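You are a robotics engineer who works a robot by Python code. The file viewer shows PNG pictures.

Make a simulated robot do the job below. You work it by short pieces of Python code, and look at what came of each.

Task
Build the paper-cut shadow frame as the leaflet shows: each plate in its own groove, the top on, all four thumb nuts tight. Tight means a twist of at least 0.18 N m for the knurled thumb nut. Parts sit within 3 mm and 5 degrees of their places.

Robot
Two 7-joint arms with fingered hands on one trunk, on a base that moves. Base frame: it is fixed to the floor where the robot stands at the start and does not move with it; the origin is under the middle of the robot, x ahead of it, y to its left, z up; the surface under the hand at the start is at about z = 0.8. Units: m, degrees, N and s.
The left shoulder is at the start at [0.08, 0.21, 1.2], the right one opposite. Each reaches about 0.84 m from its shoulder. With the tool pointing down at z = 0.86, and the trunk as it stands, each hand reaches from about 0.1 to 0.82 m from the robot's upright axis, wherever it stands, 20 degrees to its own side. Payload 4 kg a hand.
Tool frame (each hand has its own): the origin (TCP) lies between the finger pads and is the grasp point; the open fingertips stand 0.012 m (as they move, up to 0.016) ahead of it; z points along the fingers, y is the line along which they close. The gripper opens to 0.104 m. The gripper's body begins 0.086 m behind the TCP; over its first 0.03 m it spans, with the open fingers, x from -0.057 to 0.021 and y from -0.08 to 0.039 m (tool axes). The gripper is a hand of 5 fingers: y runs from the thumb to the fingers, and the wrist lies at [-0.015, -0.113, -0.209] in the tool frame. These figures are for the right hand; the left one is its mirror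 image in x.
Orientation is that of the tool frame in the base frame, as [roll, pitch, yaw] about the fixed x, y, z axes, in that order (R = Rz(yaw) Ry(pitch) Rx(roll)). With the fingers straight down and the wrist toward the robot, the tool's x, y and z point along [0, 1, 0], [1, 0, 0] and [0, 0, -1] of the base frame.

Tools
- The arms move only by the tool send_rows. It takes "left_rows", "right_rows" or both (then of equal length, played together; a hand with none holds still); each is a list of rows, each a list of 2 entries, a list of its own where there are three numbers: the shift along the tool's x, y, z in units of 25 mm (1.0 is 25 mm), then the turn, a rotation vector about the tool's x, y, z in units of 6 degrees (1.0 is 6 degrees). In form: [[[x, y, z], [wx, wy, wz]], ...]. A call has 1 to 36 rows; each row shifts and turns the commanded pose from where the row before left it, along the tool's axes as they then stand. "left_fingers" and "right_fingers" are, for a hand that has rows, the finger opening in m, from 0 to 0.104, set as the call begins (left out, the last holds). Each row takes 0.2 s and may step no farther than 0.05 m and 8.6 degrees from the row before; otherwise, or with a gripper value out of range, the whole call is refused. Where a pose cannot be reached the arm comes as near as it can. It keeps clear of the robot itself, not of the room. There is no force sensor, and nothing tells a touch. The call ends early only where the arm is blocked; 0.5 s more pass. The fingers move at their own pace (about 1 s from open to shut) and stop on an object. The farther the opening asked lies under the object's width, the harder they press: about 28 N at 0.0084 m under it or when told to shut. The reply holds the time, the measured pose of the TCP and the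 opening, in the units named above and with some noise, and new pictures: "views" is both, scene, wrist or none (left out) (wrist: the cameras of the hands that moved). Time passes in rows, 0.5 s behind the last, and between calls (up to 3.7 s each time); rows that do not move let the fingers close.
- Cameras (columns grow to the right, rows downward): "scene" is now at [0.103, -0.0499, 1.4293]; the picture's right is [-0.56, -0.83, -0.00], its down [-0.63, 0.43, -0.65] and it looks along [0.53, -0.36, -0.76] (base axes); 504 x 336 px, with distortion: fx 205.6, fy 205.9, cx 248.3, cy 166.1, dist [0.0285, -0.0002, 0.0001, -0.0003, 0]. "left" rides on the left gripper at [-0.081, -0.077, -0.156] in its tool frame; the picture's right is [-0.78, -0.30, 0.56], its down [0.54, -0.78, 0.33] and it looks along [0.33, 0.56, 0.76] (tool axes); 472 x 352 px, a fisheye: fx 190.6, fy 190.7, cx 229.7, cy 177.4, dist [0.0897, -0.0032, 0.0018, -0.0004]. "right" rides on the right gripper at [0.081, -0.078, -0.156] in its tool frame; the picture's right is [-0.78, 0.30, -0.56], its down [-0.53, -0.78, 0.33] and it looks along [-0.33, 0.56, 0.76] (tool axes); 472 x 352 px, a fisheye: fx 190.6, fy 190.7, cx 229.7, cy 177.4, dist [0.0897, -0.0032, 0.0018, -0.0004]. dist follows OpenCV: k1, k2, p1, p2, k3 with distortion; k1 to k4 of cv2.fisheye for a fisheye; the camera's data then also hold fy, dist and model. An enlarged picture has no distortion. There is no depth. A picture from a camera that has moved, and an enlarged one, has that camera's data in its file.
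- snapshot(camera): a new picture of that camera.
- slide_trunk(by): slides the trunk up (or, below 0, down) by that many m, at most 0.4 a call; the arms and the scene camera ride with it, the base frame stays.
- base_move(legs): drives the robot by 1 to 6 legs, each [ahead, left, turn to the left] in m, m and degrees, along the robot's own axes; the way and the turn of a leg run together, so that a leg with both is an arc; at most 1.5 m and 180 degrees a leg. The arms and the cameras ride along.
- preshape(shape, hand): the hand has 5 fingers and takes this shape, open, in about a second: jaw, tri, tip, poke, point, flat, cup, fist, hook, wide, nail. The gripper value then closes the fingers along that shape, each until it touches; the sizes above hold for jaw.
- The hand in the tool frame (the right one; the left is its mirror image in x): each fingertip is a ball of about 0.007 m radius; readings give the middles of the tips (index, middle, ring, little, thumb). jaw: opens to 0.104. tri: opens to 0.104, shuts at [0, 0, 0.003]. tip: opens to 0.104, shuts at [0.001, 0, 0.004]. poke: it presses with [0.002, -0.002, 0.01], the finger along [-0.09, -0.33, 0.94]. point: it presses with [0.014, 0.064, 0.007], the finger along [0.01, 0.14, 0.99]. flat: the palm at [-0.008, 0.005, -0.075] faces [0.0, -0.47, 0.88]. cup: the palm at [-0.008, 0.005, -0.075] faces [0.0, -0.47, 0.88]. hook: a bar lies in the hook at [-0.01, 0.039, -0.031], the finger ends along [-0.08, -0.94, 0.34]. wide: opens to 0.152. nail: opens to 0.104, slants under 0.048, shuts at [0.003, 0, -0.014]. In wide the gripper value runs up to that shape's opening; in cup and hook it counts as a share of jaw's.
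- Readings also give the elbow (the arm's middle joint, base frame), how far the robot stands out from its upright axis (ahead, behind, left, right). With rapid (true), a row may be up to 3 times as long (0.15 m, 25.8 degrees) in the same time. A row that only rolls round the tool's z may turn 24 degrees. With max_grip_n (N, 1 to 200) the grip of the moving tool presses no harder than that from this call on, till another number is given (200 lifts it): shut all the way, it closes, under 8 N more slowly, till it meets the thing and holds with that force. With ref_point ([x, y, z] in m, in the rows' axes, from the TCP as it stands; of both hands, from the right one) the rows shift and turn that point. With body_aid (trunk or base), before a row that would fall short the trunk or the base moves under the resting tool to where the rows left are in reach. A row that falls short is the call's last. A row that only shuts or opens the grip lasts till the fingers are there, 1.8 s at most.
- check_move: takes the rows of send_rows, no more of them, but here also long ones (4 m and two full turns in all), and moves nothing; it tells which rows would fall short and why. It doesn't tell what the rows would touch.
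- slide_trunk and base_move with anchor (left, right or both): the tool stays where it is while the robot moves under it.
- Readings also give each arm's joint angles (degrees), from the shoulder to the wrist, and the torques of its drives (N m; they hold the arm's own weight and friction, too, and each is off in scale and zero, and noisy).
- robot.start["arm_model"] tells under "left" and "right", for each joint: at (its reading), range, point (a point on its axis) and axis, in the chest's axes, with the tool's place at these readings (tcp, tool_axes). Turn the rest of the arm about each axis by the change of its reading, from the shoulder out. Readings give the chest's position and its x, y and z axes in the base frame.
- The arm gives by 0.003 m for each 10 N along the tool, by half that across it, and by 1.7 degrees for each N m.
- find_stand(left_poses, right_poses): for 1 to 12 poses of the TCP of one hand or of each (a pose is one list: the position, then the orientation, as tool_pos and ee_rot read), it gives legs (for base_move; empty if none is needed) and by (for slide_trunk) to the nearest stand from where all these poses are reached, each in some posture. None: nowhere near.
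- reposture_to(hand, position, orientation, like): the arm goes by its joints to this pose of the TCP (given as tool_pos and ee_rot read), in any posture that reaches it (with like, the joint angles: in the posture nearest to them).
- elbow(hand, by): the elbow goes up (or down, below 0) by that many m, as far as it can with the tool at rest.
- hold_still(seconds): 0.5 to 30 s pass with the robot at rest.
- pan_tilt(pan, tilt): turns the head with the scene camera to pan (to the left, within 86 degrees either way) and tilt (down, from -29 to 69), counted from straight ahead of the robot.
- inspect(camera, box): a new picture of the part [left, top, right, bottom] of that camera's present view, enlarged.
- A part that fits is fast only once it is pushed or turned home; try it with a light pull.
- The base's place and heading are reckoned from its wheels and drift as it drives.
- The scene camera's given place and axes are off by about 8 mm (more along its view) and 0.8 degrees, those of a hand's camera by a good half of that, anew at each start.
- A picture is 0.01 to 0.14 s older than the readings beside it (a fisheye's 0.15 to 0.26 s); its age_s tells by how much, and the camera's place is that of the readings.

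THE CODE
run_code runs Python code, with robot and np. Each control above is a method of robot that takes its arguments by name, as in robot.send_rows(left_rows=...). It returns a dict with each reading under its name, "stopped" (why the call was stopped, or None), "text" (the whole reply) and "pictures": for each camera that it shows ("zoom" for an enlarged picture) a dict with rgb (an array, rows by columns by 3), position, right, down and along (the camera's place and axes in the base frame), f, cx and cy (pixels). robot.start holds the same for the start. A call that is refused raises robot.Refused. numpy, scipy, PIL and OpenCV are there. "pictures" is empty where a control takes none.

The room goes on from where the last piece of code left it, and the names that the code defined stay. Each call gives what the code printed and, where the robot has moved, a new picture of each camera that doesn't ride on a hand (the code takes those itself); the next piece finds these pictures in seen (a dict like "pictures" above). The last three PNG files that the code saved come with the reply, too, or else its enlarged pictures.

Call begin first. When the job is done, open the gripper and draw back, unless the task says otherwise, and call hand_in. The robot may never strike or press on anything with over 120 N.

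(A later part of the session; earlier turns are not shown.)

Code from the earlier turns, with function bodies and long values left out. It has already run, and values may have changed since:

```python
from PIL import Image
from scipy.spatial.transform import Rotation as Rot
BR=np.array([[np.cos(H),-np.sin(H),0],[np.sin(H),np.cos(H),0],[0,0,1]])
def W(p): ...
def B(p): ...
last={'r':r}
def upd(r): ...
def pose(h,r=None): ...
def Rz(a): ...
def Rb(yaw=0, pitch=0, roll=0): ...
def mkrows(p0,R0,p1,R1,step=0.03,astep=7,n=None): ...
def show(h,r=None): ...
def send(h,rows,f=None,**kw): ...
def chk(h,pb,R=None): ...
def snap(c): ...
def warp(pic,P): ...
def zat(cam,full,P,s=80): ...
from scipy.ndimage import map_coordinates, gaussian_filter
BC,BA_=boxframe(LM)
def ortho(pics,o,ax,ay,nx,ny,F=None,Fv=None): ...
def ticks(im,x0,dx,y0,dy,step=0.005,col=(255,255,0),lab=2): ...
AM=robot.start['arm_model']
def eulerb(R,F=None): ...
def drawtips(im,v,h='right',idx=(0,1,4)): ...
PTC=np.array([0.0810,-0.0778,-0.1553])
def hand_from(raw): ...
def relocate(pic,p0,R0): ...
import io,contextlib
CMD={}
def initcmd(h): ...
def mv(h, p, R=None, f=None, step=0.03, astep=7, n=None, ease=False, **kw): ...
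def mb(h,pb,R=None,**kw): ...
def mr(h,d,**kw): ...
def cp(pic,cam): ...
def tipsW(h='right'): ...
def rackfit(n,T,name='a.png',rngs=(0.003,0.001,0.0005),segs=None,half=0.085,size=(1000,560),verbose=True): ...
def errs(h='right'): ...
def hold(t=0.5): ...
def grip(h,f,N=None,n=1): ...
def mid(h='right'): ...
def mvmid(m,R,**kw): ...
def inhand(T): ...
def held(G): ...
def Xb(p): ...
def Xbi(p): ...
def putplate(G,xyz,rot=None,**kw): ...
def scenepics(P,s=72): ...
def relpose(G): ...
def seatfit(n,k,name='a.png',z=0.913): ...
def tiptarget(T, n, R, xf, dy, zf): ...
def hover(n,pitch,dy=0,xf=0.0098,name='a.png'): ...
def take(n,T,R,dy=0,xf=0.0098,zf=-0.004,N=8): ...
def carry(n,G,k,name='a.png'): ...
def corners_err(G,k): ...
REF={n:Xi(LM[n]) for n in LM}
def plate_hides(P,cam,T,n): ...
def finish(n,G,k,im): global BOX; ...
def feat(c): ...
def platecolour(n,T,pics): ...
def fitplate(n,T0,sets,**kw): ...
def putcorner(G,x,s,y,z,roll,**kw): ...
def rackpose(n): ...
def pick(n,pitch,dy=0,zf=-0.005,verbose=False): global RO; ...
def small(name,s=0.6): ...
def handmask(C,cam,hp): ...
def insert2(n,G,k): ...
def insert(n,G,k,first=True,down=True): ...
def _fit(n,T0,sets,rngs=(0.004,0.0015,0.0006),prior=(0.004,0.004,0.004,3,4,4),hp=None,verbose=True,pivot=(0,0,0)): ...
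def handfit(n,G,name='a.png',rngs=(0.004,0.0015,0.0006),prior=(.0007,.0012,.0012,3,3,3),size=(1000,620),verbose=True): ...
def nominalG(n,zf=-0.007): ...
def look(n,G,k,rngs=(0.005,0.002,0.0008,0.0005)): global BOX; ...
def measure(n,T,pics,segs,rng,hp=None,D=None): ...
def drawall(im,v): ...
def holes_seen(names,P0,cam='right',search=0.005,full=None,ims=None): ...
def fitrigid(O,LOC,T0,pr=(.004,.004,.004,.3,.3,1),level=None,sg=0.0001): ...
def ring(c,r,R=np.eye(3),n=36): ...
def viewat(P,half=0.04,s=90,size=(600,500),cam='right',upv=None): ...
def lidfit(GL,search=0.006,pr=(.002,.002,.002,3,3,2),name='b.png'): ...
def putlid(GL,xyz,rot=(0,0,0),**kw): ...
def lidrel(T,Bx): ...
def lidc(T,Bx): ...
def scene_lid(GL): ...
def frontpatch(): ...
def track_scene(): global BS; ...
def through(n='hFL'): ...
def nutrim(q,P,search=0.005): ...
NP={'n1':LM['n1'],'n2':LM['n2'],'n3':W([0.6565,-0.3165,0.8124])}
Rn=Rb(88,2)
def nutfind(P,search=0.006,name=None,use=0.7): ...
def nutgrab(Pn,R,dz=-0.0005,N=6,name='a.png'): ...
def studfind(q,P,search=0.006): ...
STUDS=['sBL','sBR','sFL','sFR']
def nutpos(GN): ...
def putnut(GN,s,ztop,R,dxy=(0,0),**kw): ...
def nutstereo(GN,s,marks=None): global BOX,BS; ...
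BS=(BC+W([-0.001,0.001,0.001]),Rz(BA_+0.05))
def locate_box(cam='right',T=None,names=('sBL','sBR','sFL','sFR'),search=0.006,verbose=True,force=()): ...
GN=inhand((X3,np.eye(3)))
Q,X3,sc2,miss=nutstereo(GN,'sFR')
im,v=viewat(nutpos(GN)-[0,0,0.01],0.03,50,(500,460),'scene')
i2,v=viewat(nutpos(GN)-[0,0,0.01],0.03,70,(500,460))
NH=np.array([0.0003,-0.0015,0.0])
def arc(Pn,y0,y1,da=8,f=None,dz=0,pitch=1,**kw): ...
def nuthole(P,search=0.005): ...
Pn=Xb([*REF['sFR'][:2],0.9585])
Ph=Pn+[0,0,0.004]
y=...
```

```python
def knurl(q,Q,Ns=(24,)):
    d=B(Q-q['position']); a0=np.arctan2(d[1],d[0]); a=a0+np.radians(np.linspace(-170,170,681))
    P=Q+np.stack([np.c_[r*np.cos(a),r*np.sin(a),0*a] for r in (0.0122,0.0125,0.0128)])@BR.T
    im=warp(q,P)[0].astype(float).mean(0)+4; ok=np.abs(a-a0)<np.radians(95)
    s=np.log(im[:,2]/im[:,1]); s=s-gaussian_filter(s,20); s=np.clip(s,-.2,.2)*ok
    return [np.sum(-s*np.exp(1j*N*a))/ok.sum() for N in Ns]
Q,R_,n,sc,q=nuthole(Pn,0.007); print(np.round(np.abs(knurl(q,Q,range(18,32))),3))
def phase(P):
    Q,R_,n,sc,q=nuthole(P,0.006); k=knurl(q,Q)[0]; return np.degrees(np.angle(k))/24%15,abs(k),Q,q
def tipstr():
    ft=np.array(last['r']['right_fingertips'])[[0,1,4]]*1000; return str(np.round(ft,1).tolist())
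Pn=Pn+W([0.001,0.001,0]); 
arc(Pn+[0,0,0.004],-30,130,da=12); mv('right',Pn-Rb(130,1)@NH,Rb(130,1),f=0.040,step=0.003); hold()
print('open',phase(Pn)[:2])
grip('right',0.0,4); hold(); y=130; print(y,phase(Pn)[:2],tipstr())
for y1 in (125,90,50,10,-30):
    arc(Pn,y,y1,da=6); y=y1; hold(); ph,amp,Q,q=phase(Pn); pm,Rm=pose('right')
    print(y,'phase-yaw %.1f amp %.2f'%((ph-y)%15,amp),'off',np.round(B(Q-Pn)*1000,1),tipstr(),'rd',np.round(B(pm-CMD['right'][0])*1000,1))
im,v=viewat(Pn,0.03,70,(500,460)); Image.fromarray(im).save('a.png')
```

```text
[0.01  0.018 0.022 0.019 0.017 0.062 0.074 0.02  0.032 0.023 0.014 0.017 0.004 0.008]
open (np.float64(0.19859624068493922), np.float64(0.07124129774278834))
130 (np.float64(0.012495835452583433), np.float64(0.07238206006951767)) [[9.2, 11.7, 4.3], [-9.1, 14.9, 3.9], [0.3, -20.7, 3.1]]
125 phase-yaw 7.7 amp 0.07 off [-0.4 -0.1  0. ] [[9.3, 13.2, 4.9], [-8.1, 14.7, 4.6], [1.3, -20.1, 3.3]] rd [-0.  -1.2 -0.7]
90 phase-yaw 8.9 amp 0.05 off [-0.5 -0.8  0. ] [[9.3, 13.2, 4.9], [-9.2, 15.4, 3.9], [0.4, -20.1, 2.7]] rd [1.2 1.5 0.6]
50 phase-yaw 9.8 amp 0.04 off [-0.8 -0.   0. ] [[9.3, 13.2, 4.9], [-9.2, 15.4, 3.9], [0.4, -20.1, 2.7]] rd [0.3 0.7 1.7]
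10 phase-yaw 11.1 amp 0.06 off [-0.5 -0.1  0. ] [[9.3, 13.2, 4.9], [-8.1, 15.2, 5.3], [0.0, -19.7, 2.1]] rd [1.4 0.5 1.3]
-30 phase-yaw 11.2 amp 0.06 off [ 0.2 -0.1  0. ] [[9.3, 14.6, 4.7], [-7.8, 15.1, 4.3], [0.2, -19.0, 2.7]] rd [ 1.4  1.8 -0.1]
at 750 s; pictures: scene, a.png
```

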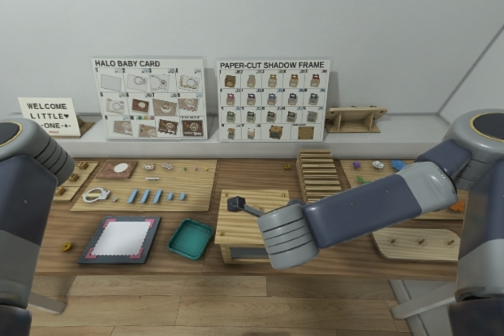

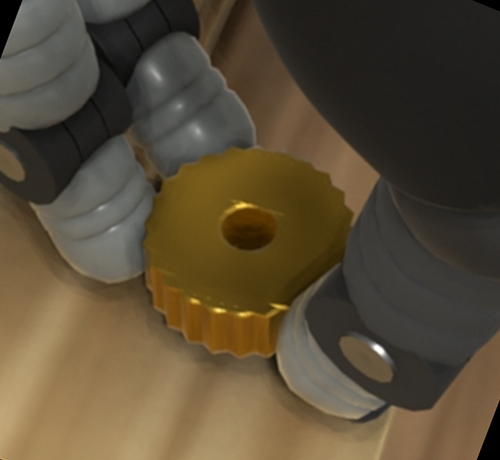

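```python
ZN={}
def measure_nut(s,y,ztop,name=None):
    # hand open at yaw y; returns nut top centre (cmd frame)
    P=Xb([*REF[s][:2],ztop]); f=io.StringIO()
    with contextlib.redirect_stdout(f): Q,X3,sc2,miss=nutstereo(inhand((P,np.eye(3))),s)
    # height from the wrist ray and from the head ray against the stud's axis
    l=f.getvalue().strip().split('\n')[-1]; o=Xbi(CMD['right'][0]+CMD['right'][1]@PTC); qq=Xbi(Q); d=qq-o; t=((REF[s][:2]-o[:2])@d[:2])/(d[:2]@d[:2]); zw=(o+t*d)[2]
    print(' nut top: stereo',np.round((Xbi(X3)-REF[s]*[1,1,0])*1000,1),'axis %.1f'%(zw*1000),'sc %.1f'%sc2,'| box(scene)',np.round(B(BS[0]+BS[1]@[0,0,.9524])*1000,1),'yaw %.2f'%eulerb(BS[1])[2],'| box(cmd)',np.round(B(Xb([0,0,.9524]))*1000,1))
    return zw
def stroke(s,ztop,y0=130,y1=-30,N=4,ym=90,checks=(90,50,10)):
    # hand is open at yaw CUR['y'] around the nut
    Pn=Xb([*REF[s][:2],max(ztop,0.9565)])
    arc(Pn+[0,0,0.002],CUR['y'],y0,da=12,f=0.042); hold(0.5)
    Pt=Xb([*REF[s][:2],ztop]); ph,amp,Q,q=phase(Pt); off=Q-Pt
    Pn=Pn+0.6*off; mv('right',Pn-Rb(y0,1)@NH,Rb(y0,1),step=0.003)
    grip('right',0.0,N); hold(0.5); ph,amp,Q,q=phase(Pt); y=y0; out=[(ph-y)%15]
    for yy in [c for c in checks if y1<c<y0]+[y1]:
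        arc(Pn-0.6*off*(y0-yy)/(y0-y1),y,yy,da=6); y=yy; hold(0.5); ph,amp,Q,q=phase(Pt); out.append((ph-y)%15)
    ts=tipstr(); grip('right',0.042,n=3); CUR['y']=y1
    print('stroke off',np.round(B(off)*1000,1),'phase-yaw',np.round(out,1),ts)
    arc(Pn+[0,0,0.002],y1,ym,da=12); CUR['y']=ym; hold(0.5)
    return measure_nut(s,ym,ztop),out
CUR={'y':-30}
grip('right',0.042,n=3); arc(Pn+[0,0,0.002],-30,90,da=12); CUR['y']=90; hold()
z=measure_nut('sFR',90,0.958)
for i in range(2): z,out=stroke('sFR',0.958)
```

```text
Traceback (most recent call last):
  File "code102", line 25, in <module>
    grip('right',0.042,n=3); arc(Pn+[0,0,0.002],-30,90,da=12); CUR['y']=90; hold()
                             ~~~^^^^^^^^^^^^^^^^^^^^^^^^^^^^^
  File "code100", line 7, in arc
    r=send('right',rows,f,**kw); CMD['right']=(p0,R0)
  File "code6", line 36, in send
    r=upd(robot.send_rows(**a,**kw))
          ~~~~~~~~~~~~~~~^^^^^^^^^^
Refused: row 1 steps farther than a row can; nothing moved
at 751 s; pictures: scene
```

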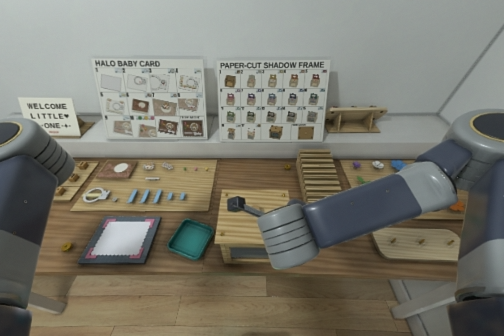

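```python
_arc=arc
def arc(Pn,y0,y1,da=8,**kw): return _arc(Pn,y0,y1,da=min(da,8),**kw)
arc(Pn+[0,0,0.002],-30,90,da=8); CUR['y']=90; hold()
z=measure_nut('sFR',90,0.958)
for i in range(2): z,out=stroke('sFR',0.958)
```

```text
nut top: stereo [ -1.    0.5 959.1] axis 958.0 sc 2.6 | box(scene) [ 541.2 -240.4  952.8] yaw -1.41 | box(cmd) [ 540.1 -241.9  950.8]
stroke off [-0.3  0.6  0. ] phase-yaw [ 1.8 13.6  0.4  1.6  3.7] [[8.6, 11.7, 4.0], [-7.9, 14.0, 5.0], [-1.2, -21.0, 3.2]]
 nut top: stereo [ -0.7   0.3 957.8] axis 957.1 sc 2.4 | box(scene) [ 540.5 -241.2  952.6] yaw -1.54 | box(cmd) [ 539.5 -244.2  953.3]
stroke off [-1.5 -0.5  0. ] phase-yaw [ 8.7  8.8 14.   1.5  5.1] [[8.9, 13.9, 3.5], [-8.5, 15.2, 3.5], [0.0, -18.4, 2.5]]
 nut top: stereo [ -0.6   0.4 957.7] axis 956.9 sc 2.6 | box(scene) [ 540.3 -241.5  952.8] yaw -1.38 | box(cmd) [ 540.1 -245.5  952.5]
at 795 s; pictures: scene, b.png
```

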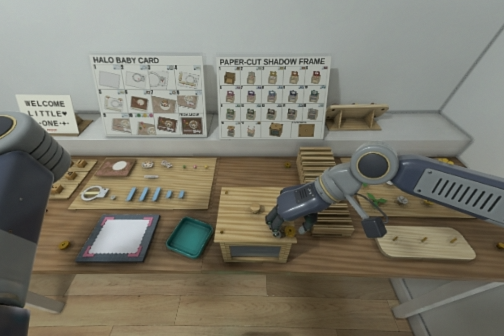

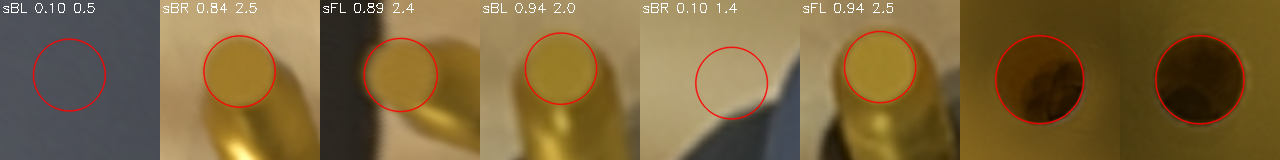

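```python
for i in range(4): z,out=stroke('sFR',max(z-0.0003,0.9545),N=5)
im,v=viewat(Xb([*REF['sFR'][:2],0.95]),0.03,50,(500,460),'scene'); i2,v=viewat(Xb([*REF['sFR'][:2],0.95]),0.03,70,(500,460)); Image.fromarray(np.hstack([im,i2])).save('a.png')
```

```text
stroke off [-0.7  2.2  0. ] phase-yaw [10.1  0.1  0.4  1.6  2.6] [[9.3, 14.8, 4.8], [-9.1, 14.7, 3.9], [0.1, -20.4, 2.5]]
 nut top: stereo [ -0.2   0.2 956.8] axis 956.8 sc 2.6 | box(scene) [ 540.4 -241.4  952.7] yaw -1.41 | box(cmd) [ 541.6 -246.9  953.1]
stroke off [-0.6  0.9  0. ] phase-yaw [ 7.7 10.6 11.4 12.6  8.5] [[8.4, 14.8, 3.6], [-7.9, 13.9, 2.6], [-1.1, -19.1, 2.4]]
 nut top: stereo [ -1.    0.5 957.4] axis 956.3 sc 2.5 | box(scene) [ 540.3 -241.5  952.7] yaw -1.43 | box(cmd) [ 542.4 -246.1  951.7]
stroke off [-1.7  1.5  0. ] phase-yaw [13.9  7.4 10.2  8.1 12.5] [[9.1, 13.1, 3.9], [-8.9, 13.5, 3.5], [-0.4, -20.8, 2.4]]
 nut top: stereo [  0.2   0.3 955.7] axis 956.1 sc 2.6 | box(scene) [ 540.  -241.6  953.2] yaw -1.40 | box(cmd) [ 542.8 -247.7  953.1]
stroke off [-0.3 -0.5  0. ] phase-yaw [ 2.4  9.4  8.4 11.6 12.4] [[9.8, 13.5, 4.3], [-8.2, 15.5, 4.2], [0.9, -18.3, 3.1]]
 nut top: stereo [ -0.2   0.3 955.6] axis 955.4 sc 2.6 | box(scene) [ 540.2 -241.7  952.8] yaw -1.31 | box(cmd) [ 542.8 -247.5  951.4]
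at 872 s; pictures: scene, b.png, a.png
```

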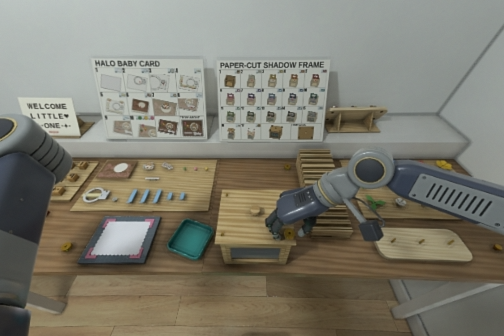

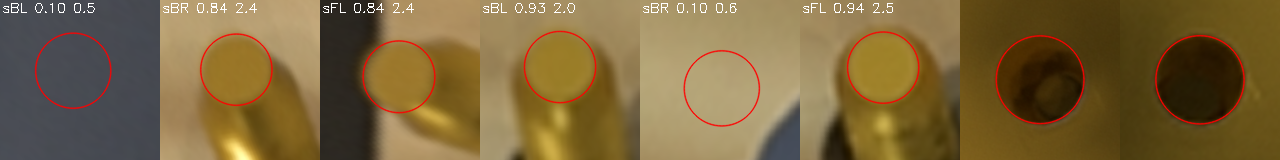

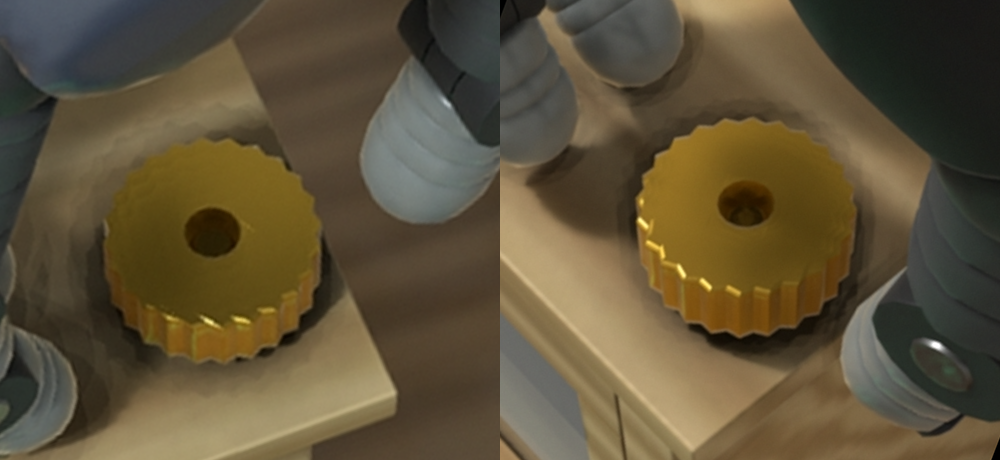

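```python
def stroke(s,ztop,y0=130,y1=-30,N=4,ym=90,checks=(90,50,10),zmin=0.9553):
    Pn=Xb([*REF[s][:2],max(ztop,zmin)])
    arc(Pn+[0,0,0.002],CUR['y'],y0,f=0.042); hold(0.5)
    Pt=Xb([*REF[s][:2],ztop]); ph,amp,Q,q=phase(Pt); off=Q-Pt
    Pn=Pn+0.6*off; mv('right',Pn-Rb(y0,1)@NH,Rb(y0,1),step=0.003)
    grip('right',0.0,N); hold(0.5); ph,amp,Q,q=phase(Pt); y=y0; out=[(ph-y)%15]; ab=[ph]
    for yy in [c for c in checks if y1<c<y0]+[y1]:
        arc(Pn-0.6*off*(y0-yy)/(y0-y1),y,yy,da=6); y=yy; hold(0.5); ph,amp,Q,q=phase(Pt); out.append((ph-y)%15); ab.append(ph)
    ts=tipstr(); grip('right',0.042,n=3); CUR['y']=y1
    print('stroke phase-yaw',np.round(out,1),'phase',np.round(ab,1),ts)
    arc(Pn+[0,0,0.002],y1,ym); CUR['y']=ym; hold(0.5)
    z=measure_nut(s,ym,ztop); print('  phase at rest %.1f'%phase(Xb([*REF[s][:2],ztop]))[0])
    return z,ab
for i in range(3): z,out=stroke('sFR',max(z-0.0003,0.953),N=5)
```

```text
stroke phase-yaw [ 2.7  7.9 13.6 10.3  8.6] phase [12.7  7.9  3.6  5.3  8.6] [[7.8, 16.5, 3.1], [-8.8, 10.3, 2.3], [-2.8, -18.8, 2.2]]
 nut top: stereo [ -1.1   0.3 956.6] axis 955.3 sc 2.4 | box(scene) [ 540.2 -240.   952.7] yaw -2.17 | box(cmd) [ 544.  -247.6  951.2]
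  phase at rest 8.6
!! off [-3.7  6.  -0.4] 1.0 None
stroke phase-yaw [13.9  1.8  3.2 12.6  6.6] phase [8.9 1.8 8.2 7.6 6.6] [[8.8, 11.5, 4.6], [-9.1, 13.3, 4.0], [-3.0, -22.9, 2.8]]
 nut top: stereo [ -0.8   0.  955.9] axis 954.9 sc 2.5 | box(scene) [ 540.8 -240.   952.2] yaw -2.09 | box(cmd) [ 543.9 -248.6  952.4]
  phase at rest 7.5
stroke phase-yaw [12.9  5.3  0.7  4.6  6.6] phase [ 7.9  5.3  5.7 14.6  6.6] [[7.7, 5.7, 1.8], [-7.6, 16.1, 5.5], [0.7, -17.5, 1.5]]
 nut top: stereo [  4.8   8.2 953.2] axis 967.5 sc 0.6 | box(scene) [ 536.9 -248.2  951.6] yaw -1.70 | box(cmd) [ 542.2 -254.5  951.3]
  phase at rest 4.0
at 931 s; pictures: scene, b.png
```

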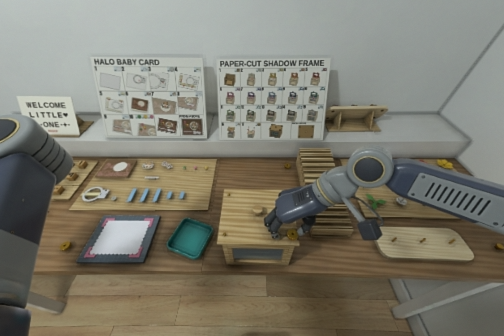

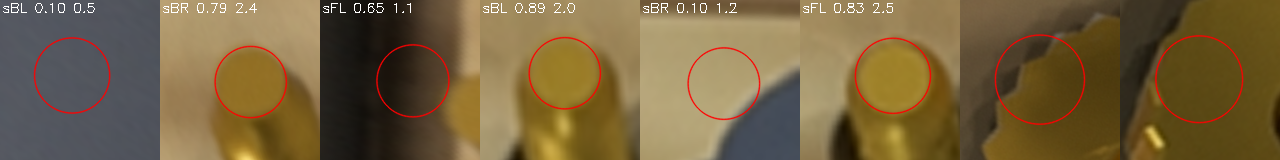

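```python
mr('right',(0,0,0.05),step=0.012); hold(); errs(); initcmd('right')
BOX=(BC+W([-0.002,-0.008,0.001]),Rz(BA_-1)); FREE=['sBL','sBR','sFL']
mv('right',Xb([0,-0.03,1.04]),Rb(60,1)); hold()
im=ortho([cp(snap('right'),'right')],[0.12,0.13,0.9524],[0,-.0004,0],[-.0004,0,0],650,600,Xb,lambda p:BOX[1]@p)
Image.fromarray(ticks(im,0.13,-.0004,0.12,-.0004,0.01)).save('a.png')
BOX,sim,O=locate_box(names=FREE,search=0.012); BOX,sim,O=locate_box(names=FREE); Image.fromarray(sim).save('b.png')
print(B(BC))
```

```text
!! off [-3.2  6.8 -0.8] 0.8 None
   tool-cmd [-3.1  6.8 -0.9] cam-cmd [-3.3  7.1 -2.1]
 box right at [ 534.9 -248.3  951.3] [ 0.12 -0.2  -1.89] sBL:0.08 sBR:0.05 sFL:0.06
 box right at [ 534.9 -248.4  951.3] [ 0.15 -0.15 -1.84] sBL:0.05 sBR:0.02 sFL:0.03
[ 0.5408 -0.241   0.    ]
at 935 s; pictures: scene, a.png, b.png
```

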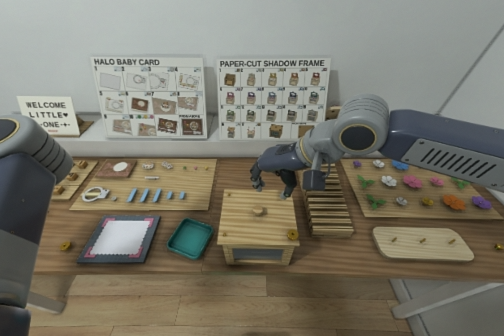

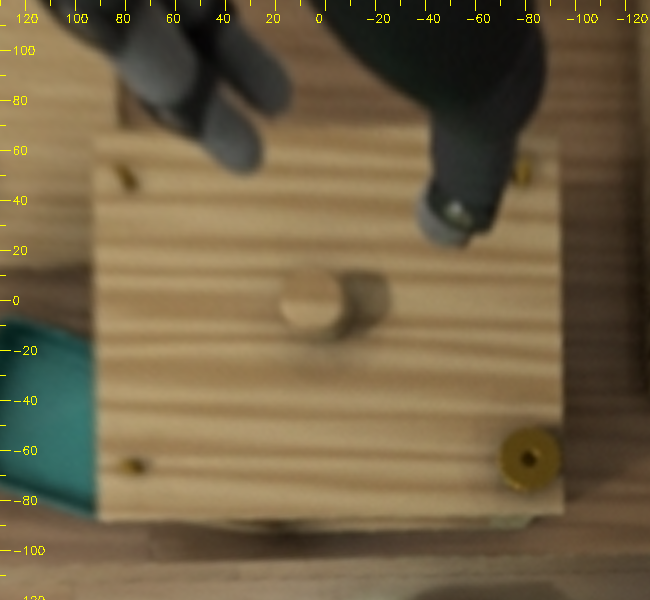

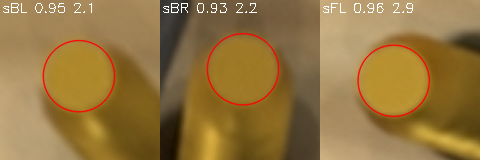

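```python
BS=(BOX[0]+W([0.001,0,0.001]),BOX[1])
def scenebox(marks=None,search=0.006):
    global BOX,BS
    B0=BOX; BOX=BS; BS,sim2,O2=locate_box('scene',names=marks or FREE,verbose=False,search=search); BOX=B0
    return np.round(B(BS[0]+BS[1]@[0,0,.9524])*1000,1),round(eulerb(BS[1])[2],2),len(O2)
def torq(n=6):
    T=[]
    for i in range(n): T.append(hold(0.5)['right_joint torques'])
    return np.mean(T,0),np.std(T,0)
def approach(s,ztop,y,dz=0.0):
    global BOX
    P=Xb([*REF[s][:2],ztop]); R=Rb(y,1); p=CMD['right'][0]
    if np.linalg.norm((p-P)[:2])>0.01:
        mv('right',[p[0],p[1],max(p[2],1.0)],step=0.015); mv('right',P+[0,0,0.045]-R@NH,R,f=0.042)
    for h in (0.018,0.004):
        mv('right',Xb([*REF[s][:2],ztop+h])-R@NH,R,f=0.042,step=0.006); hold()
        Bx,sim,O=locate_box(names=[m for m in FREE if m!=s and m[1:]!=s[1:]],verbose=False)
        if len(O)>=2: BOX=Bx
    P=Xb([*REF[s][:2],ztop]); Q,R_,n,sc,q=nuthole(P,0.004); print(' approach: marks',len(O),'nut off',np.round(B(Q-P)*1000,1),'rim %.2f'%R_)
    P=P+0.5*(Q-P)
    mv('right',P+[0,0,dz]-R@NH,R,step=0.002); hold(); CUR['y']=y
    return P+[0,0,dz]
print(scenebox())
Pn=approach('sFR',0.955,100)
t0,sd=torq(); print('open',t0,sd,'phase %.1f'%phase(Pn)[0])
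i1,v=viewat(Pn,0.03,50,(500,460),'scene')
grip('right',0.0,20); hold(); print(tipstr(),scenebox(),'phase %.1f'%phase(Pn)[0])
i2,v=viewat(Pn,0.03,50,(500,460),'scene'); i3,v=viewat(Pn,0.03,70,(500,460)); Image.fromarray(np.hstack([i1,i2,i3])).save('a.png')
t1,sd=torq(); print('closed',t1-t0)
```

```text
(array([ 536.6, -248.3,  952. ]), np.float64(-1.67), 2)
 approach: marks 2 nut off [0.3 0.3 0. ] rim 12.54
open [-2.1467  8.11    3.6467 -0.1433  0.5283  0.45   -0.3517] [0.0899 0.0975 0.0782 0.034  0.0167 0.01   0.0121] phase 5.0
[[10.2, 12.7, 3.5], [-8.5, 15.0, 4.1], [0.3, -17.3, 2.9]] (array([ 536.6, -248.4,  952.1]), np.float64(-1.68), 2) phase 4.1
closed [ 0.3917  0.3433  0.625  -0.9    -0.455   0.3033 -0.0833]
at 950 s; pictures: scene, a.png
```

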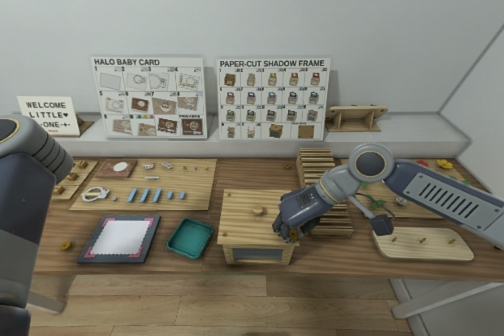

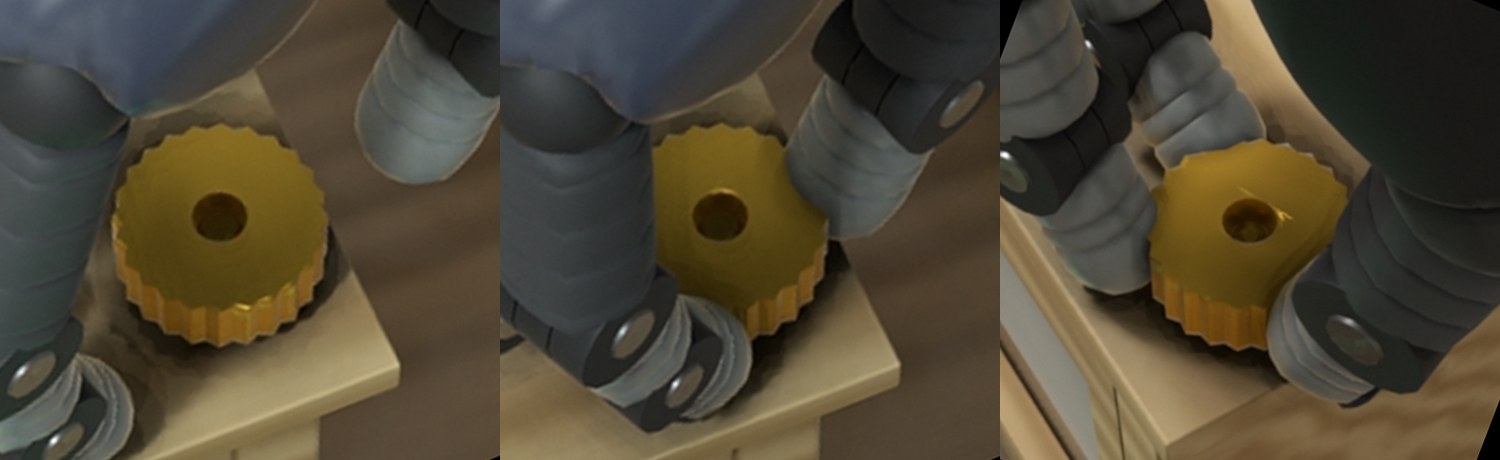

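```python
def twist(Pn,y,steps,d=4,stopbox=2.0):
    log=[]; b0=scenebox()
    for i in range(steps):
        arc(Pn,y,y-d,da=2); y-=d; CUR['y']=y; t,sd=torq(3); ph=phase(Pn)[0]; b=scenebox()
        log.append((y,t,np.array(last['r']['right_joint angles'])))
        print(y,'phase %.1f'%ph,'box',b[0][:2],b[1],b[2],tipstr(),np.round(t,2))
        if abs(b[1]-b0[1])>stopbox or np.linalg.norm((b[0]-b0[0])[:2])>5: break
    return log
logA=twist(Pn,100,8)
im,v=viewat(Pn,0.03,70,(500,460)); Image.fromarray(im).save('a.png')
```

```text
96 phase 4.3 box [ 537.6 -248.2] -1.14 2 [[9.7, 10.7, 3.5], [-8.5, 15.0, 4.1], [-1.5, -16.7, 3.1]] [-2.27  8.07  4.1  -0.03  0.59  0.76 -0.34]
92 phase 2.5 box [ 537.1 -249.4] -1.57 2 [[10.0, 9.9, 4.4], [-6.7, 14.1, 4.2], [0.2, -18.4, 2.8]] [-1.82  8.22  4.11 -0.35  0.47  0.58 -0.3 ]
88 phase 12.0 box [ 537.7 -250. ] -2.07 2 [[9.8, 11.4, 3.8], [-7.5, 15.0, 3.9], [0.5, -16.8, 2.7]] [-1.8   7.73  4.26 -0.57  0.27  0.89 -0.3 ]
84 phase 8.9 box [ 539.6 -250.2] -2.26 2 [[9.7, 9.9, 4.0], [-7.5, 15.0, 3.9], [0.5, -16.8, 2.7]] [-1.98  7.62  4.04 -0.31  0.25  0.96 -0.25]
80 phase 7.7 box [ 541.1 -250.3] -2.76 2 [[9.7, 9.9, 4.0], [-10.0, 15.2, 3.5], [1.4, -17.8, 2.7]] [-2.08  7.67  4.07 -1.03  0.13  1.01 -0.3 ]
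76 phase 4.0 box [ 541.6 -251.9] -3.21 2 [[9.7, 9.9, 4.0], [-8.8, 16.5, 4.0], [0.2, -16.2, 3.4]] [-1.78  7.62  4.14 -0.9   0.08  0.98 -0.28]
at 964 s; pictures: scene, a.png
```

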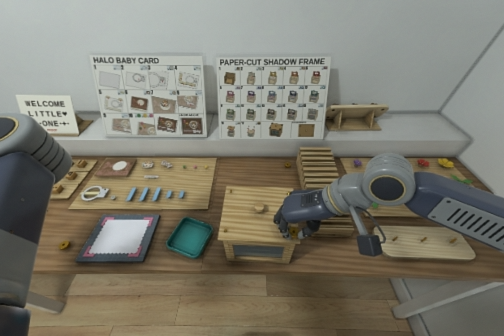

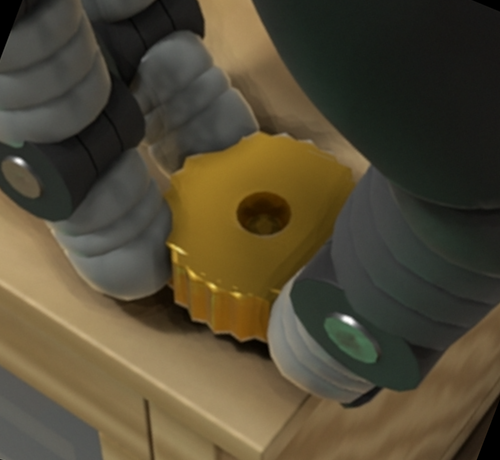

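```python
def jac(q,h='right'):
    m=AM[h]; R=np.eye(3); t=np.zeros(3); A=[];P=[]
    for i in range(7):
        a=np.array(m['axis'][i]);a=a/np.linalg.norm(a); c=np.array(m['point'][i]); A.append(R@a); P.append(R@c+t)
        Ri=Rot.from_rotvec(a*np.radians(q[i]-m['at'][i])).as_matrix(); t=R@(c-Ri@c)+t; R=R@Ri
    tcp=R@np.array(m['tcp'])+t
    return np.array([np.r_[np.cross(a,tcp-p),a] for a,p in zip(A,P)])   # tau = J @ [F,M] (exerted by the hand), chest axes
def wrench(dt,q,sd=(.3,.4,.3,.2,.08,.08,.04)):
    J=jac(q); Wt=1/np.array(sd); pr=np.diag([1/8,1/8,1/10,1/.1,1/.1,1/1.])
    A=np.r_[J*Wt[:,None],pr]; x=np.linalg.lstsq(A,np.r_[dt*Wt,np.zeros(6)],rcond=None)[0]; return x,np.sqrt(np.diag(np.linalg.inv(A.T@A)))
tA,_=torq(6); phA=phase(Pn)[0]
grip('right',0.042,n=3); hold(); tB,_=torq(6); q=last['r']['right_joint angles']
print(tA,tB,phA,phase(Pn)[0],scenebox()); print(wrench(tA-tB,q))
arc(Pn+[0,0,0.0],76,92,da=4); arc(Pn,92,80,da=2); hold(); tD,_=torq(3); arc(Pn,80,76,da=2); hold(); tC,_=torq(6); print(tC); print(wrench(tA-tC,q)); print(wrench(logA[-2][1]-tD,q)); print(jac(q))
```

```text
[-2.075   7.62    4.0217 -0.7583  0.09    1.0433 -0.2717] [-2.1183  7.53    3.3717 -0.4217  0.1783  0.7217 -0.3383] 3.383181279208758 5.235493120894163 (array([ 542.6, -252.8,  951.9]), np.float64(-3.74), 2)
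(array([ 0.9581,  0.2979,  1.2489, -0.0114, -0.0027, -0.1016]), array([0.4851, 0.6907, 1.0658, 0.0935, 0.0896, 0.0757]))
[-2.0917  7.43    3.43   -0.3967  0.1717  0.7133 -0.3467]
(array([ 0.9912,  0.373 ,  1.1354, -0.0111,  0.0018, -0.1099]), array([0.4851, 0.6907, 1.0658, 0.0935, 0.0896, 0.0757]))
(array([ 1.4659,  0.2543,  0.8617,  0.0125,  0.0341, -0.0478]), array([0.4851, 0.6907, 1.0658, 0.0935, 0.0896, 0.0757]))
[[ 0.0999 -0.2797  0.0007  0.0023 -0.0018 -1.    ]
 [ 0.0996 -0.2017  0.035  -0.8964 -0.4431 -0.0012]
 [ 0.2101  0.0715  0.2939  0.4411 -0.8921 -0.0984]
 [-0.3583  0.1764  0.0353  0.0582 -0.081   0.995 ]
 [-0.1758  0.1169  0.0538  0.5608  0.8272  0.0345]
 [ 0.1406  0.1638  0.1016  0.806  -0.5359 -0.2514]
 [-0.0315  0.0199  0.0091  0.1496  0.5953 -0.7895]]
at 982 s; pictures: scene, 3064_zoom.png, 3065_zoom.png, 3066_zoom.png
```

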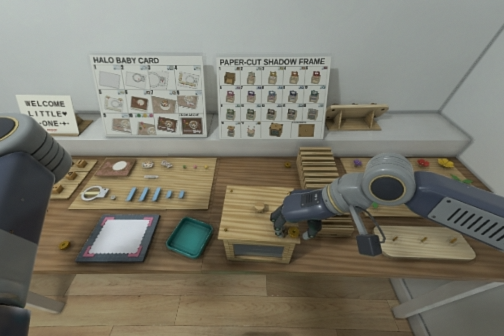

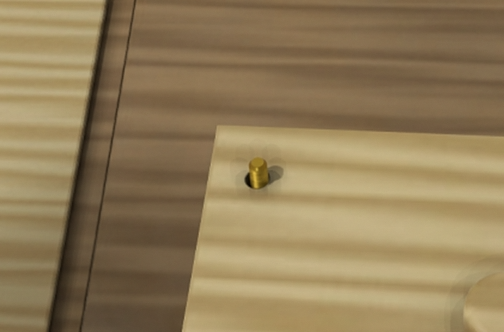

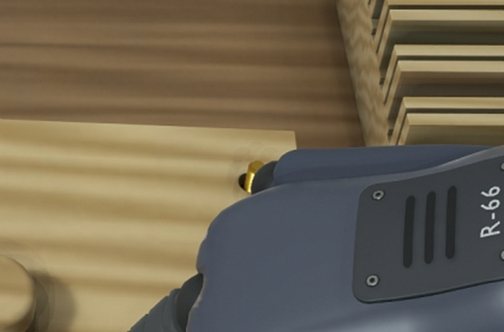

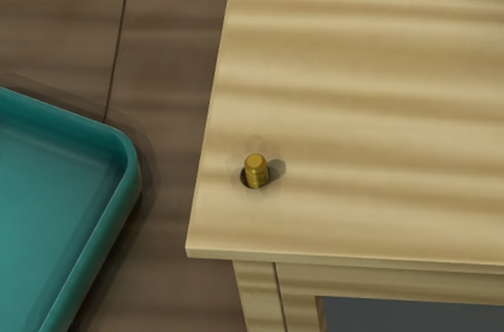

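```python
for s in STUDS: REF['n'+s[1:]]=np.array([*REF[s][:2],0.9551])
mr('right',(0,0,0.055),step=0.012); hold(); initcmd('right')
FREE=['sBL','sBR','sFL','nFR']
BOX=(BS[0].copy(),BS[1].copy())
mv('right',Xb([0.02,-0.03,1.03]),Rb(75,1)); hold()
BOX,sim,O=locate_box(names=FREE,search=0.008); Image.fromarray(sim).save('b.png')
Rn=Rb(97,2)
mv('right',NP['n3']+W([0.004,0,0.20]),Rn,f=0.042); hold()
P=nutfind(NP['n3'],0.008,use=0)
mv('right',P+W([0.004,0,0.15]),Rn,step=0.015); hold(); show('right'); errs()
im,v=viewat(P+[0,0,0.17],0.16,130,(900,600),'scene'); Image.fromarray(im).save('a.png')
print(np.round(Xbi(P)*1000,1))
```

```text
box right at [ 540.4 -254.   951.5] [-0.16  0.07 -3.51] sBL:0.55 sBR:0.33 sFL:0.44 nFR:0.06
 nut [ 657.6 -317.5  812.4] rim 12.52 n 171 sc 2.9
right t=991 bench [ 0.663  -0.3161  0.9645] roll,pitch,yaw [ 0.2  2.  96.8] w 0.0413 q [30.5, 81.3, -79.4, 60.6, 113.6, -80.2, -69.7] elb [ 0.44  -0.597  1.142] stop None
   tool-cmd [1.4 1.4 2.1] cam-cmd [1.1 0.5 2. ]
[121.  -55.7 813.3]
at 991 s; pictures: scene, b.png, a.png
```

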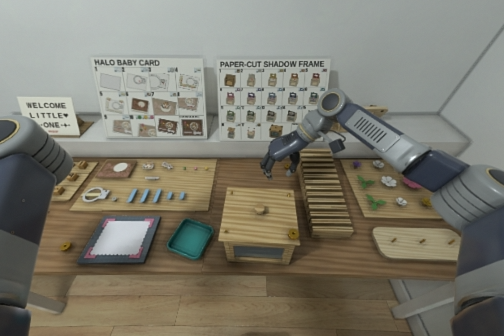

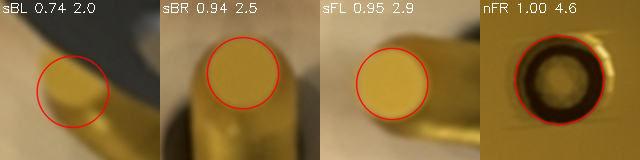

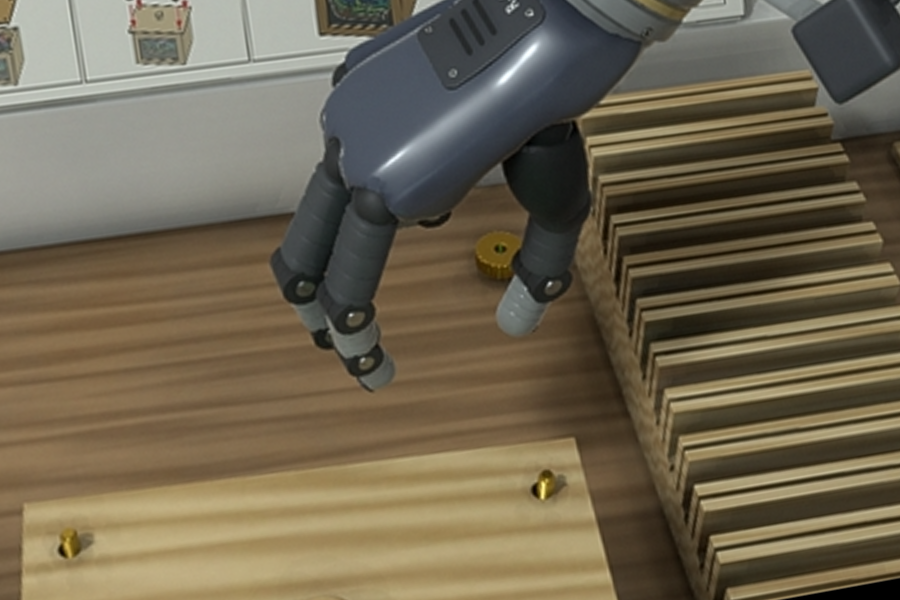

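```python
Rn=Rb(90,2)
mv('right',P+W([0.003,0,0.14]),Rn,step=0.015,astep=4); mv('right',P+W([0.002,0,0.04]),Rn,step=0.012); hold(); show('right'); errs(); print(scenebox(['sBL','sFL','nFR']))
P=nutfind(P,0.005)
GN=nutgrab(P,Rn,dz=-0.0008); small('a.png',0.7)
```

```text
right t=994 bench [ 0.6599 -0.3183  0.8543] roll,pitch,yaw [-0.2  2.  90.2] w 0.0413 q [32.8, 70.7, -85.7, 61.3, 107.4, -67.7, -70.7] elb [ 0.42  -0.599  1.082] stop None
   tool-cmd [ 0.3 -0.9  1.9] cam-cmd [0.2 0.  1.3]
(array([ 542.2, -252.9,  952.8]), np.float64(-3.76), 3)
 nut [ 656.4 -317.1  812. ] rim 12.44 n 171 sc 3.5
 nut [ 657.5 -316.9  811.5] rim 12.42 n 171 sc 3.2
   tool-cmd [ 1.4 -0.4  2.7] cam-cmd [ 0.5 -1.   2.9]
[0.0089, 0.0283, 0.003] [-0.001, -0.0284, 0.003] -> 0.0169 [0.0099, 0.0139, 0.0041] [-0.0085, 0.0139, 0.0039] [-0.0001, -0.0191, 0.0026]
0.0168 [0.0099, 0.0139, 0.0041] [-0.0085, 0.0139, 0.0039] [-0.0001, -0.0191, 0.0026]
at 1002 s; pictures: scene, a.png
```

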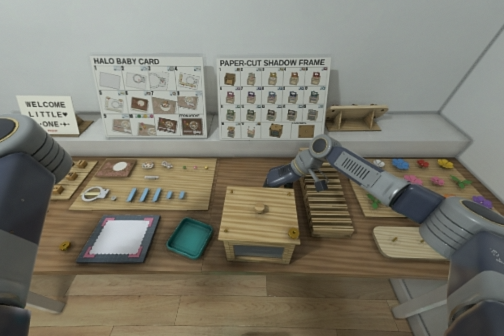

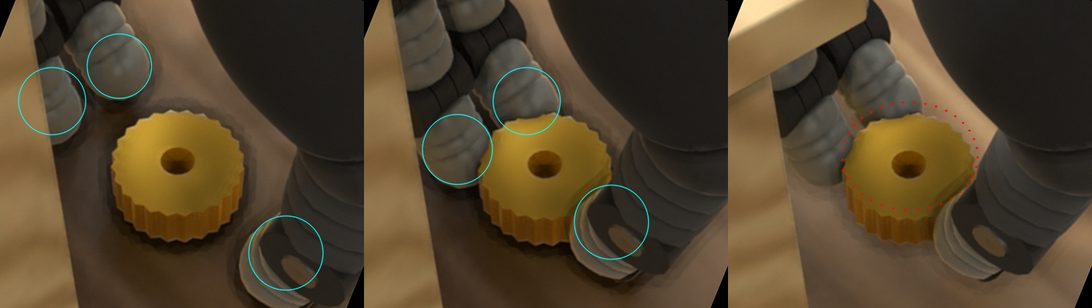

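```python
def alignnut(GN,s,R):
    marks=[m for m in FREE if m[1:]!=s[1:]]
    putnut(GN,s,1.0,R); putnut(GN,s,0.983,R,step=0.008); hold()
    Q,X3,sc2,miss=nutstereo(GN,s,marks)
    def upd_(Q,X3,sc2,miss):
        g=inhand((X3,np.eye(3))); 
        if sc2<1.5 or miss>0.0006 or np.abs(g[0][:2]-[0.0003,-0.0017]).max()>0.002: raise RuntimeError('stereo poor')
        return g
    GN=upd_(Q,X3,sc2,miss); last['GN']=GN
    for att in range(3):
        putnut(GN,s,0.969-0.0005*att,R,step=0.004); hold()
        Q,X3,sc2,miss=nutstereo(GN,s,marks); GN=upd_(Q,X3,sc2,miss); last['GN']=GN
        e=Xbi(X3)-REF[s]
        if np.hypot(*e[:2])<0.001: return GN
    raise RuntimeError('no convergence')
def dropnut(GN,s,R):
    marks=[m for m in FREE if m[1:]!=s[1:]]
    putnut(GN,s,0.9603,R,step=0.0015); hold()
    Q,X3,sc2,miss=nutstereo(GN,s,marks); e=(Xbi(X3)-REF[s]*[1,1,0])*1000
    if e[2]>962 or np.hypot(*e[:2])>1.2:
        im,v=viewat(nutpos(GN)-[0,0,0.01],0.03,50,(500,460),'scene'); i2,v=viewat(nutpos(GN)-[0,0,0.01],0.03,70,(500,460)); Image.fromarray(np.hstack([im,i2])).save('a.png'); raise RuntimeError('not on')
    grip('right',0.042,n=3); hold()
    Q,X3,sc2,miss=nutstereo(GN,s,marks)
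    im,v=viewat(nutpos(GN)-[0,0,0.01],0.03,50,(400,360),'scene'); i2,v=viewat(nutpos(GN)-[0,0,0.01],0.03,70,(400,360)); Image.fromarray(np.hstack([im,i2])).save('a.png')
    return Xbi(X3)[2]
p=B(CMD['right'][0]); mb('right',[p[0]+0.004,p[1],1.0],step=0.015)
Rn=Rb(88,2)
GN=alignnut(GN,'sBR',Rn); z=dropnut(GN,'sBR',Rn); print(z)
```

```text
marks ['sBL', 'sFL', 'nFR'] ['sBL', 'sFL', 'nFR'] wrist [ -1.5  -1.1 984.7] sc 2.4 scene [ -2.    0.7 984.7] sc 2.7 tri [ -0.3   0.2 982.5] miss 0.15 in hand [ 2.  -2.4 -0.8] [ 0.8 -1.2  1.4]
 marks ['sBL', 'sFL', 'nFR'] ['sBL', 'sFL', 'nFR'] wrist [ -1.1  -0.8 967.4] sc 2.7 scene [ -0.4  -1.1 967.4] sc 2.5 tri [ -1.2  -1.  968. ] miss 0.24 in hand [ 1.3 -1.   1.4] [ 1.3 -1.2  0.7]
 marks ['sBL', 'sFL', 'nFR'] ['sBL', 'sFL', 'nFR'] wrist [ -0.2   0.1 969. ] sc 2.8 scene [ -0.6   0.7 969. ] sc 2.5 tri [  0.1   0.6 968.1] miss 0.06 in hand [ 1.7 -1.4  0.7] [ 1.3 -1.   1.6]
 marks ['sBL', 'sFL', 'nFR'] ['sBL', 'sFL', 'nFR'] wrist [  0.3   0.6 961.1] sc 2.9 scene [  0.1   1.  961.1] sc 2.8 tri [  0.5   0.9 960.6] miss 0.02 in hand [ 1.1 -1.3  1.6] [ 0.9 -1.1  2. ]
 marks ['sBL', 'sFL', 'nFR'] ['sBL', 'sFL', 'nFR'] wrist [ -1.4  -1.6 960.6] sc 3.0 scene [ -1.8   0.6 960.6] sc 2.8 tri [  0.   0. 958.] miss 0.19 in hand [ 2.6 -3.8  1.5] [ 1.1 -2.3  4.2]
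0.9579799360823826
at 1014 s; pictures: scene, b.png, a.png
```

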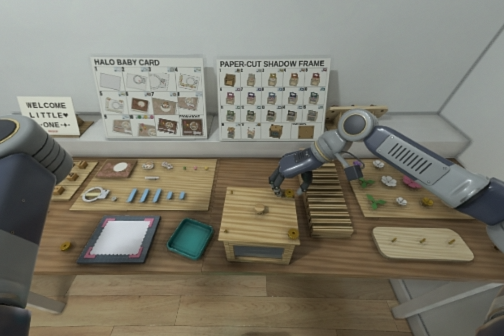

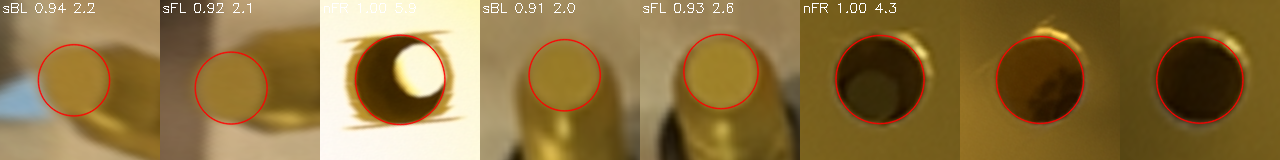

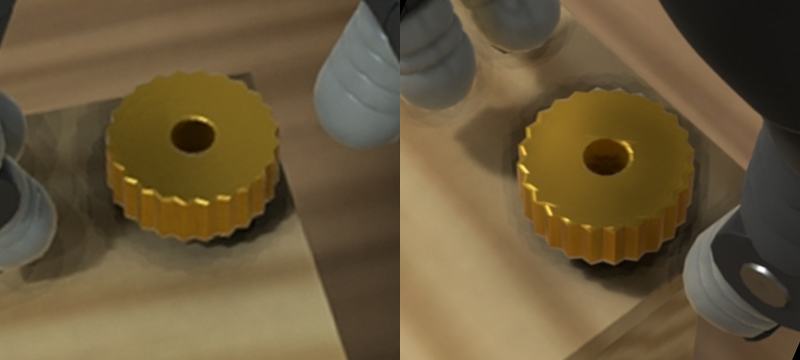

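```python
def nutheight(s,ztop):
    P=Xb([*REF[s][:2],ztop]); marks=[m for m in FREE if m[1:]!=s[1:]]
    with contextlib.redirect_stdout(io.StringIO()): Q,X3,sc2,miss=nutstereo(inhand((P,np.eye(3))),s,marks)
    o=Xbi(CMD['right'][0]+CMD['right'][1]@PTC); qq=Xbi(Q); d=qq-o; t=((REF[s][:2]-o[:2])@d[:2])/(d[:2]@d[:2]); zw=(o+t*d)[2]
    st=(Xbi(X3)-REF[s]*[1,1,0])*1000; bs=B(BS[0]+BS[1]@[0,0,.9524])*1000
    print(' top',np.round(st,1),'axis %.1f'%(zw*1000),'| box',np.round(bs[:2],1),'%.2f'%eulerb(BS[1])[2],'rd',np.round(B(pose('right')[0]-CMD['right'][0])*1000,1))
    if np.hypot(*st[:2])>2.5: raise RuntimeError('lost')
    return zw,bs,eulerb(BS[1])[2]
def stroke2(s,ztop,y0=130,y1=-30,N=5,ym=90):
    Pn=Xb([*REF[s][:2],ztop])
    arc(Pn+[0,0,0.002],CUR['y'],y0,f=0.042); hold(0.5)
    ph,amp,Q,q=phase(Pn); off=Q-Pn
    mv('right',Pn+0.6*off-Rb(y0,1)@NH,Rb(y0,1),step=0.003)
    grip('right',0.0,N); hold(0.5)
    ymid=(y0+y1)/2; arc(Pn+0.3*off,y0,ymid,da=6); arc(Pn,ymid,y1,da=6); hold(0.5)
    ts=tipstr(); grip('right',0.042,n=3)
    arc(Pn+[0,0,0.002],y1,ym); CUR['y']=ym; hold(0.5); print(ts,end='')
    return nutheight(s,ztop)
def rundown(s,z,n,ym=90,**kw):
    zz,b0,a0=nutheight(s,z)
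    for i in range(n):
        zz,b,a=stroke2(s,z,ym=ym,**kw); z=0.5*(z-0.0004)+0.5*zz
        if np.linalg.norm((b-b0)[:2])>3.5 or abs(a-a0)>1.2: print('box moved'); break
        b0,a0=b,a
    return z
CUR['y']=88
z=rundown('sBR',0.9582,6); print(z)
```

```text
top [  0.4   0.1 957.8] axis 958.1 | box [ 542.2 -252.9] -3.79 rd [0.5 1.4 1.8]
[[9.0, 12.3, 5.0], [-8.7, 14.4, 4.2], [-0.1, -18.9, 2.1]] top [  0.2  -0.1 957.7] axis 958.1 | box [ 542.5 -253.2] -3.97 rd [0.2 1.6 2.2]
[[8.6, 14.0, 4.6], [-10.0, 14.1, 4.3], [0.2, -20.2, 2.8]] top [  0.3   0.1 957. ] axis 957.8 | box [ 542.7 -253.2] -3.91 rd [0.5 2.8 1.4]
[[9.2, 13.0, 4.2], [-7.9, 15.3, 4.7], [0.0, -19.0, 3.8]] top [  0.4   0.1 956.6] axis 957.5 | box [ 542.6 -253.2] -3.91 rd [0.9 3.7 2.4]
[[8.6, 13.2, 4.5], [-8.2, 15.3, 4.0], [0.1, -19.0, 3.2]] top [  0.4  -0.  956.3] axis 957.3 | box [ 542.4 -253.5] -4.17 rd [-0.2  3.8  3.5]
[[8.1, 7.5, 4.5], [-8.6, 13.1, 5.1], [-0.2, -21.3, 2.4]] top [  0.6  -0.  956. ] axis 957.0 | box [ 541.2 -254.7] -5.75 rd [-0.7  3.7  1.3]
box moved
0.9568899660428848
at 1101 s; pictures: scene, b.png
```

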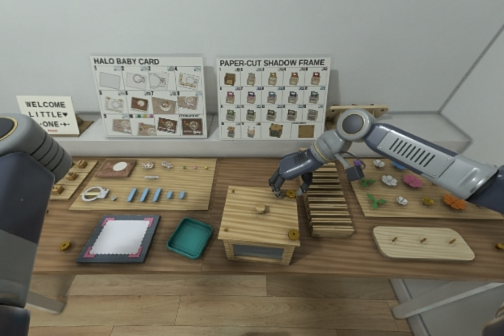

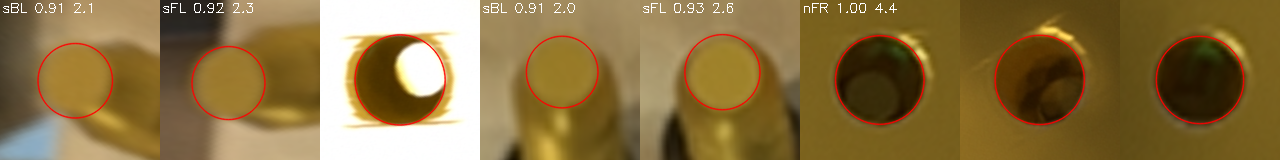

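```python
FREE=['sBL','nBR','sFL','nFR']; REF['nBR'][2]=0.956
mr('right',(0,0,0.06),step=0.012); hold(); initcmd('right')
Rt=Rb(25,0,-30)
chk('right',[0.846,-0.387,0.812],Rt)
mb('right',[0.78,-0.34,1.02],Rb(40,2))
r=upd(robot.preshape(shape='tip',hand='right'))
mb('right',[0.83,-0.37,0.93],Rt,f=0.040,step=0.02,astep=5); hold(); show('right'); errs(); print(last['r']['right_fingertips'])
P=nutfind(NP['n1'],0.008,use=0)
mv('right',P+W([-0.004,0.004,0.045]),Rt,step=0.012); hold(); P=nutfind(P,0.006,use=0.5)
im,v=viewat(P+[0,0,0.03],0.09,70,(700,560),'scene'); i2,v=viewat(P+[0,0,0.02],0.06,130,(700,560)); Image.fromarray(np.hstack([im,i2])).save('a.png'); show('right'); errs()
```

```text
every row is in reach
right fingertips at the last pose, as now bent (base frame): [[0.647, -0.688, 0.804], [0.648, -0.702, 0.812], [0.612, -0.688, 0.872], [0.611, -0.694, 0.883], [0.59, -0.696, 0.809]]
right t=1109 bench [ 0.8291 -0.3684  0.9308] roll,pitch,yaw [-30.4  -0.   25.1] w 0.037 q [13.3, 99.3, -123.3, 58.4, 67.6, -43.2, 31.6] elb [ 0.475 -0.513  1.244] stop None
   tool-cmd [-0.9  1.6  0.8] cam-cmd [-1.9  1.1 -0.3]
[[0.0001, 0.0266, 0.0034], [-0.0085, -0.0046, -0.0469], [-0.0249, -0.0073, -0.0548], [-0.036, -0.0079, -0.0611], [-0.0001, -0.0276, 0.0052]]
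 nut [ 847.2 -385.8  812.2] rim 12.40 n 171 sc 2.9
 nut [ 848.  -386.3  812.2] rim 12.47 n 171 sc 2.7
right t=1112 bench [ 0.8426 -0.3816  0.8563] roll,pitch,yaw [-30.4  -0.   25.1] w 0.037 q [11.7, 87.6, -122.8, 48.5, 59.8, -38.0, 31.9] elb [ 0.484 -0.506  1.178] stop None
   tool-cmd [-0.5  0.2 -0.9] cam-cmd [-0.2 -0.6 -1.2]
at 1112 s; pictures: scene, a.png
```

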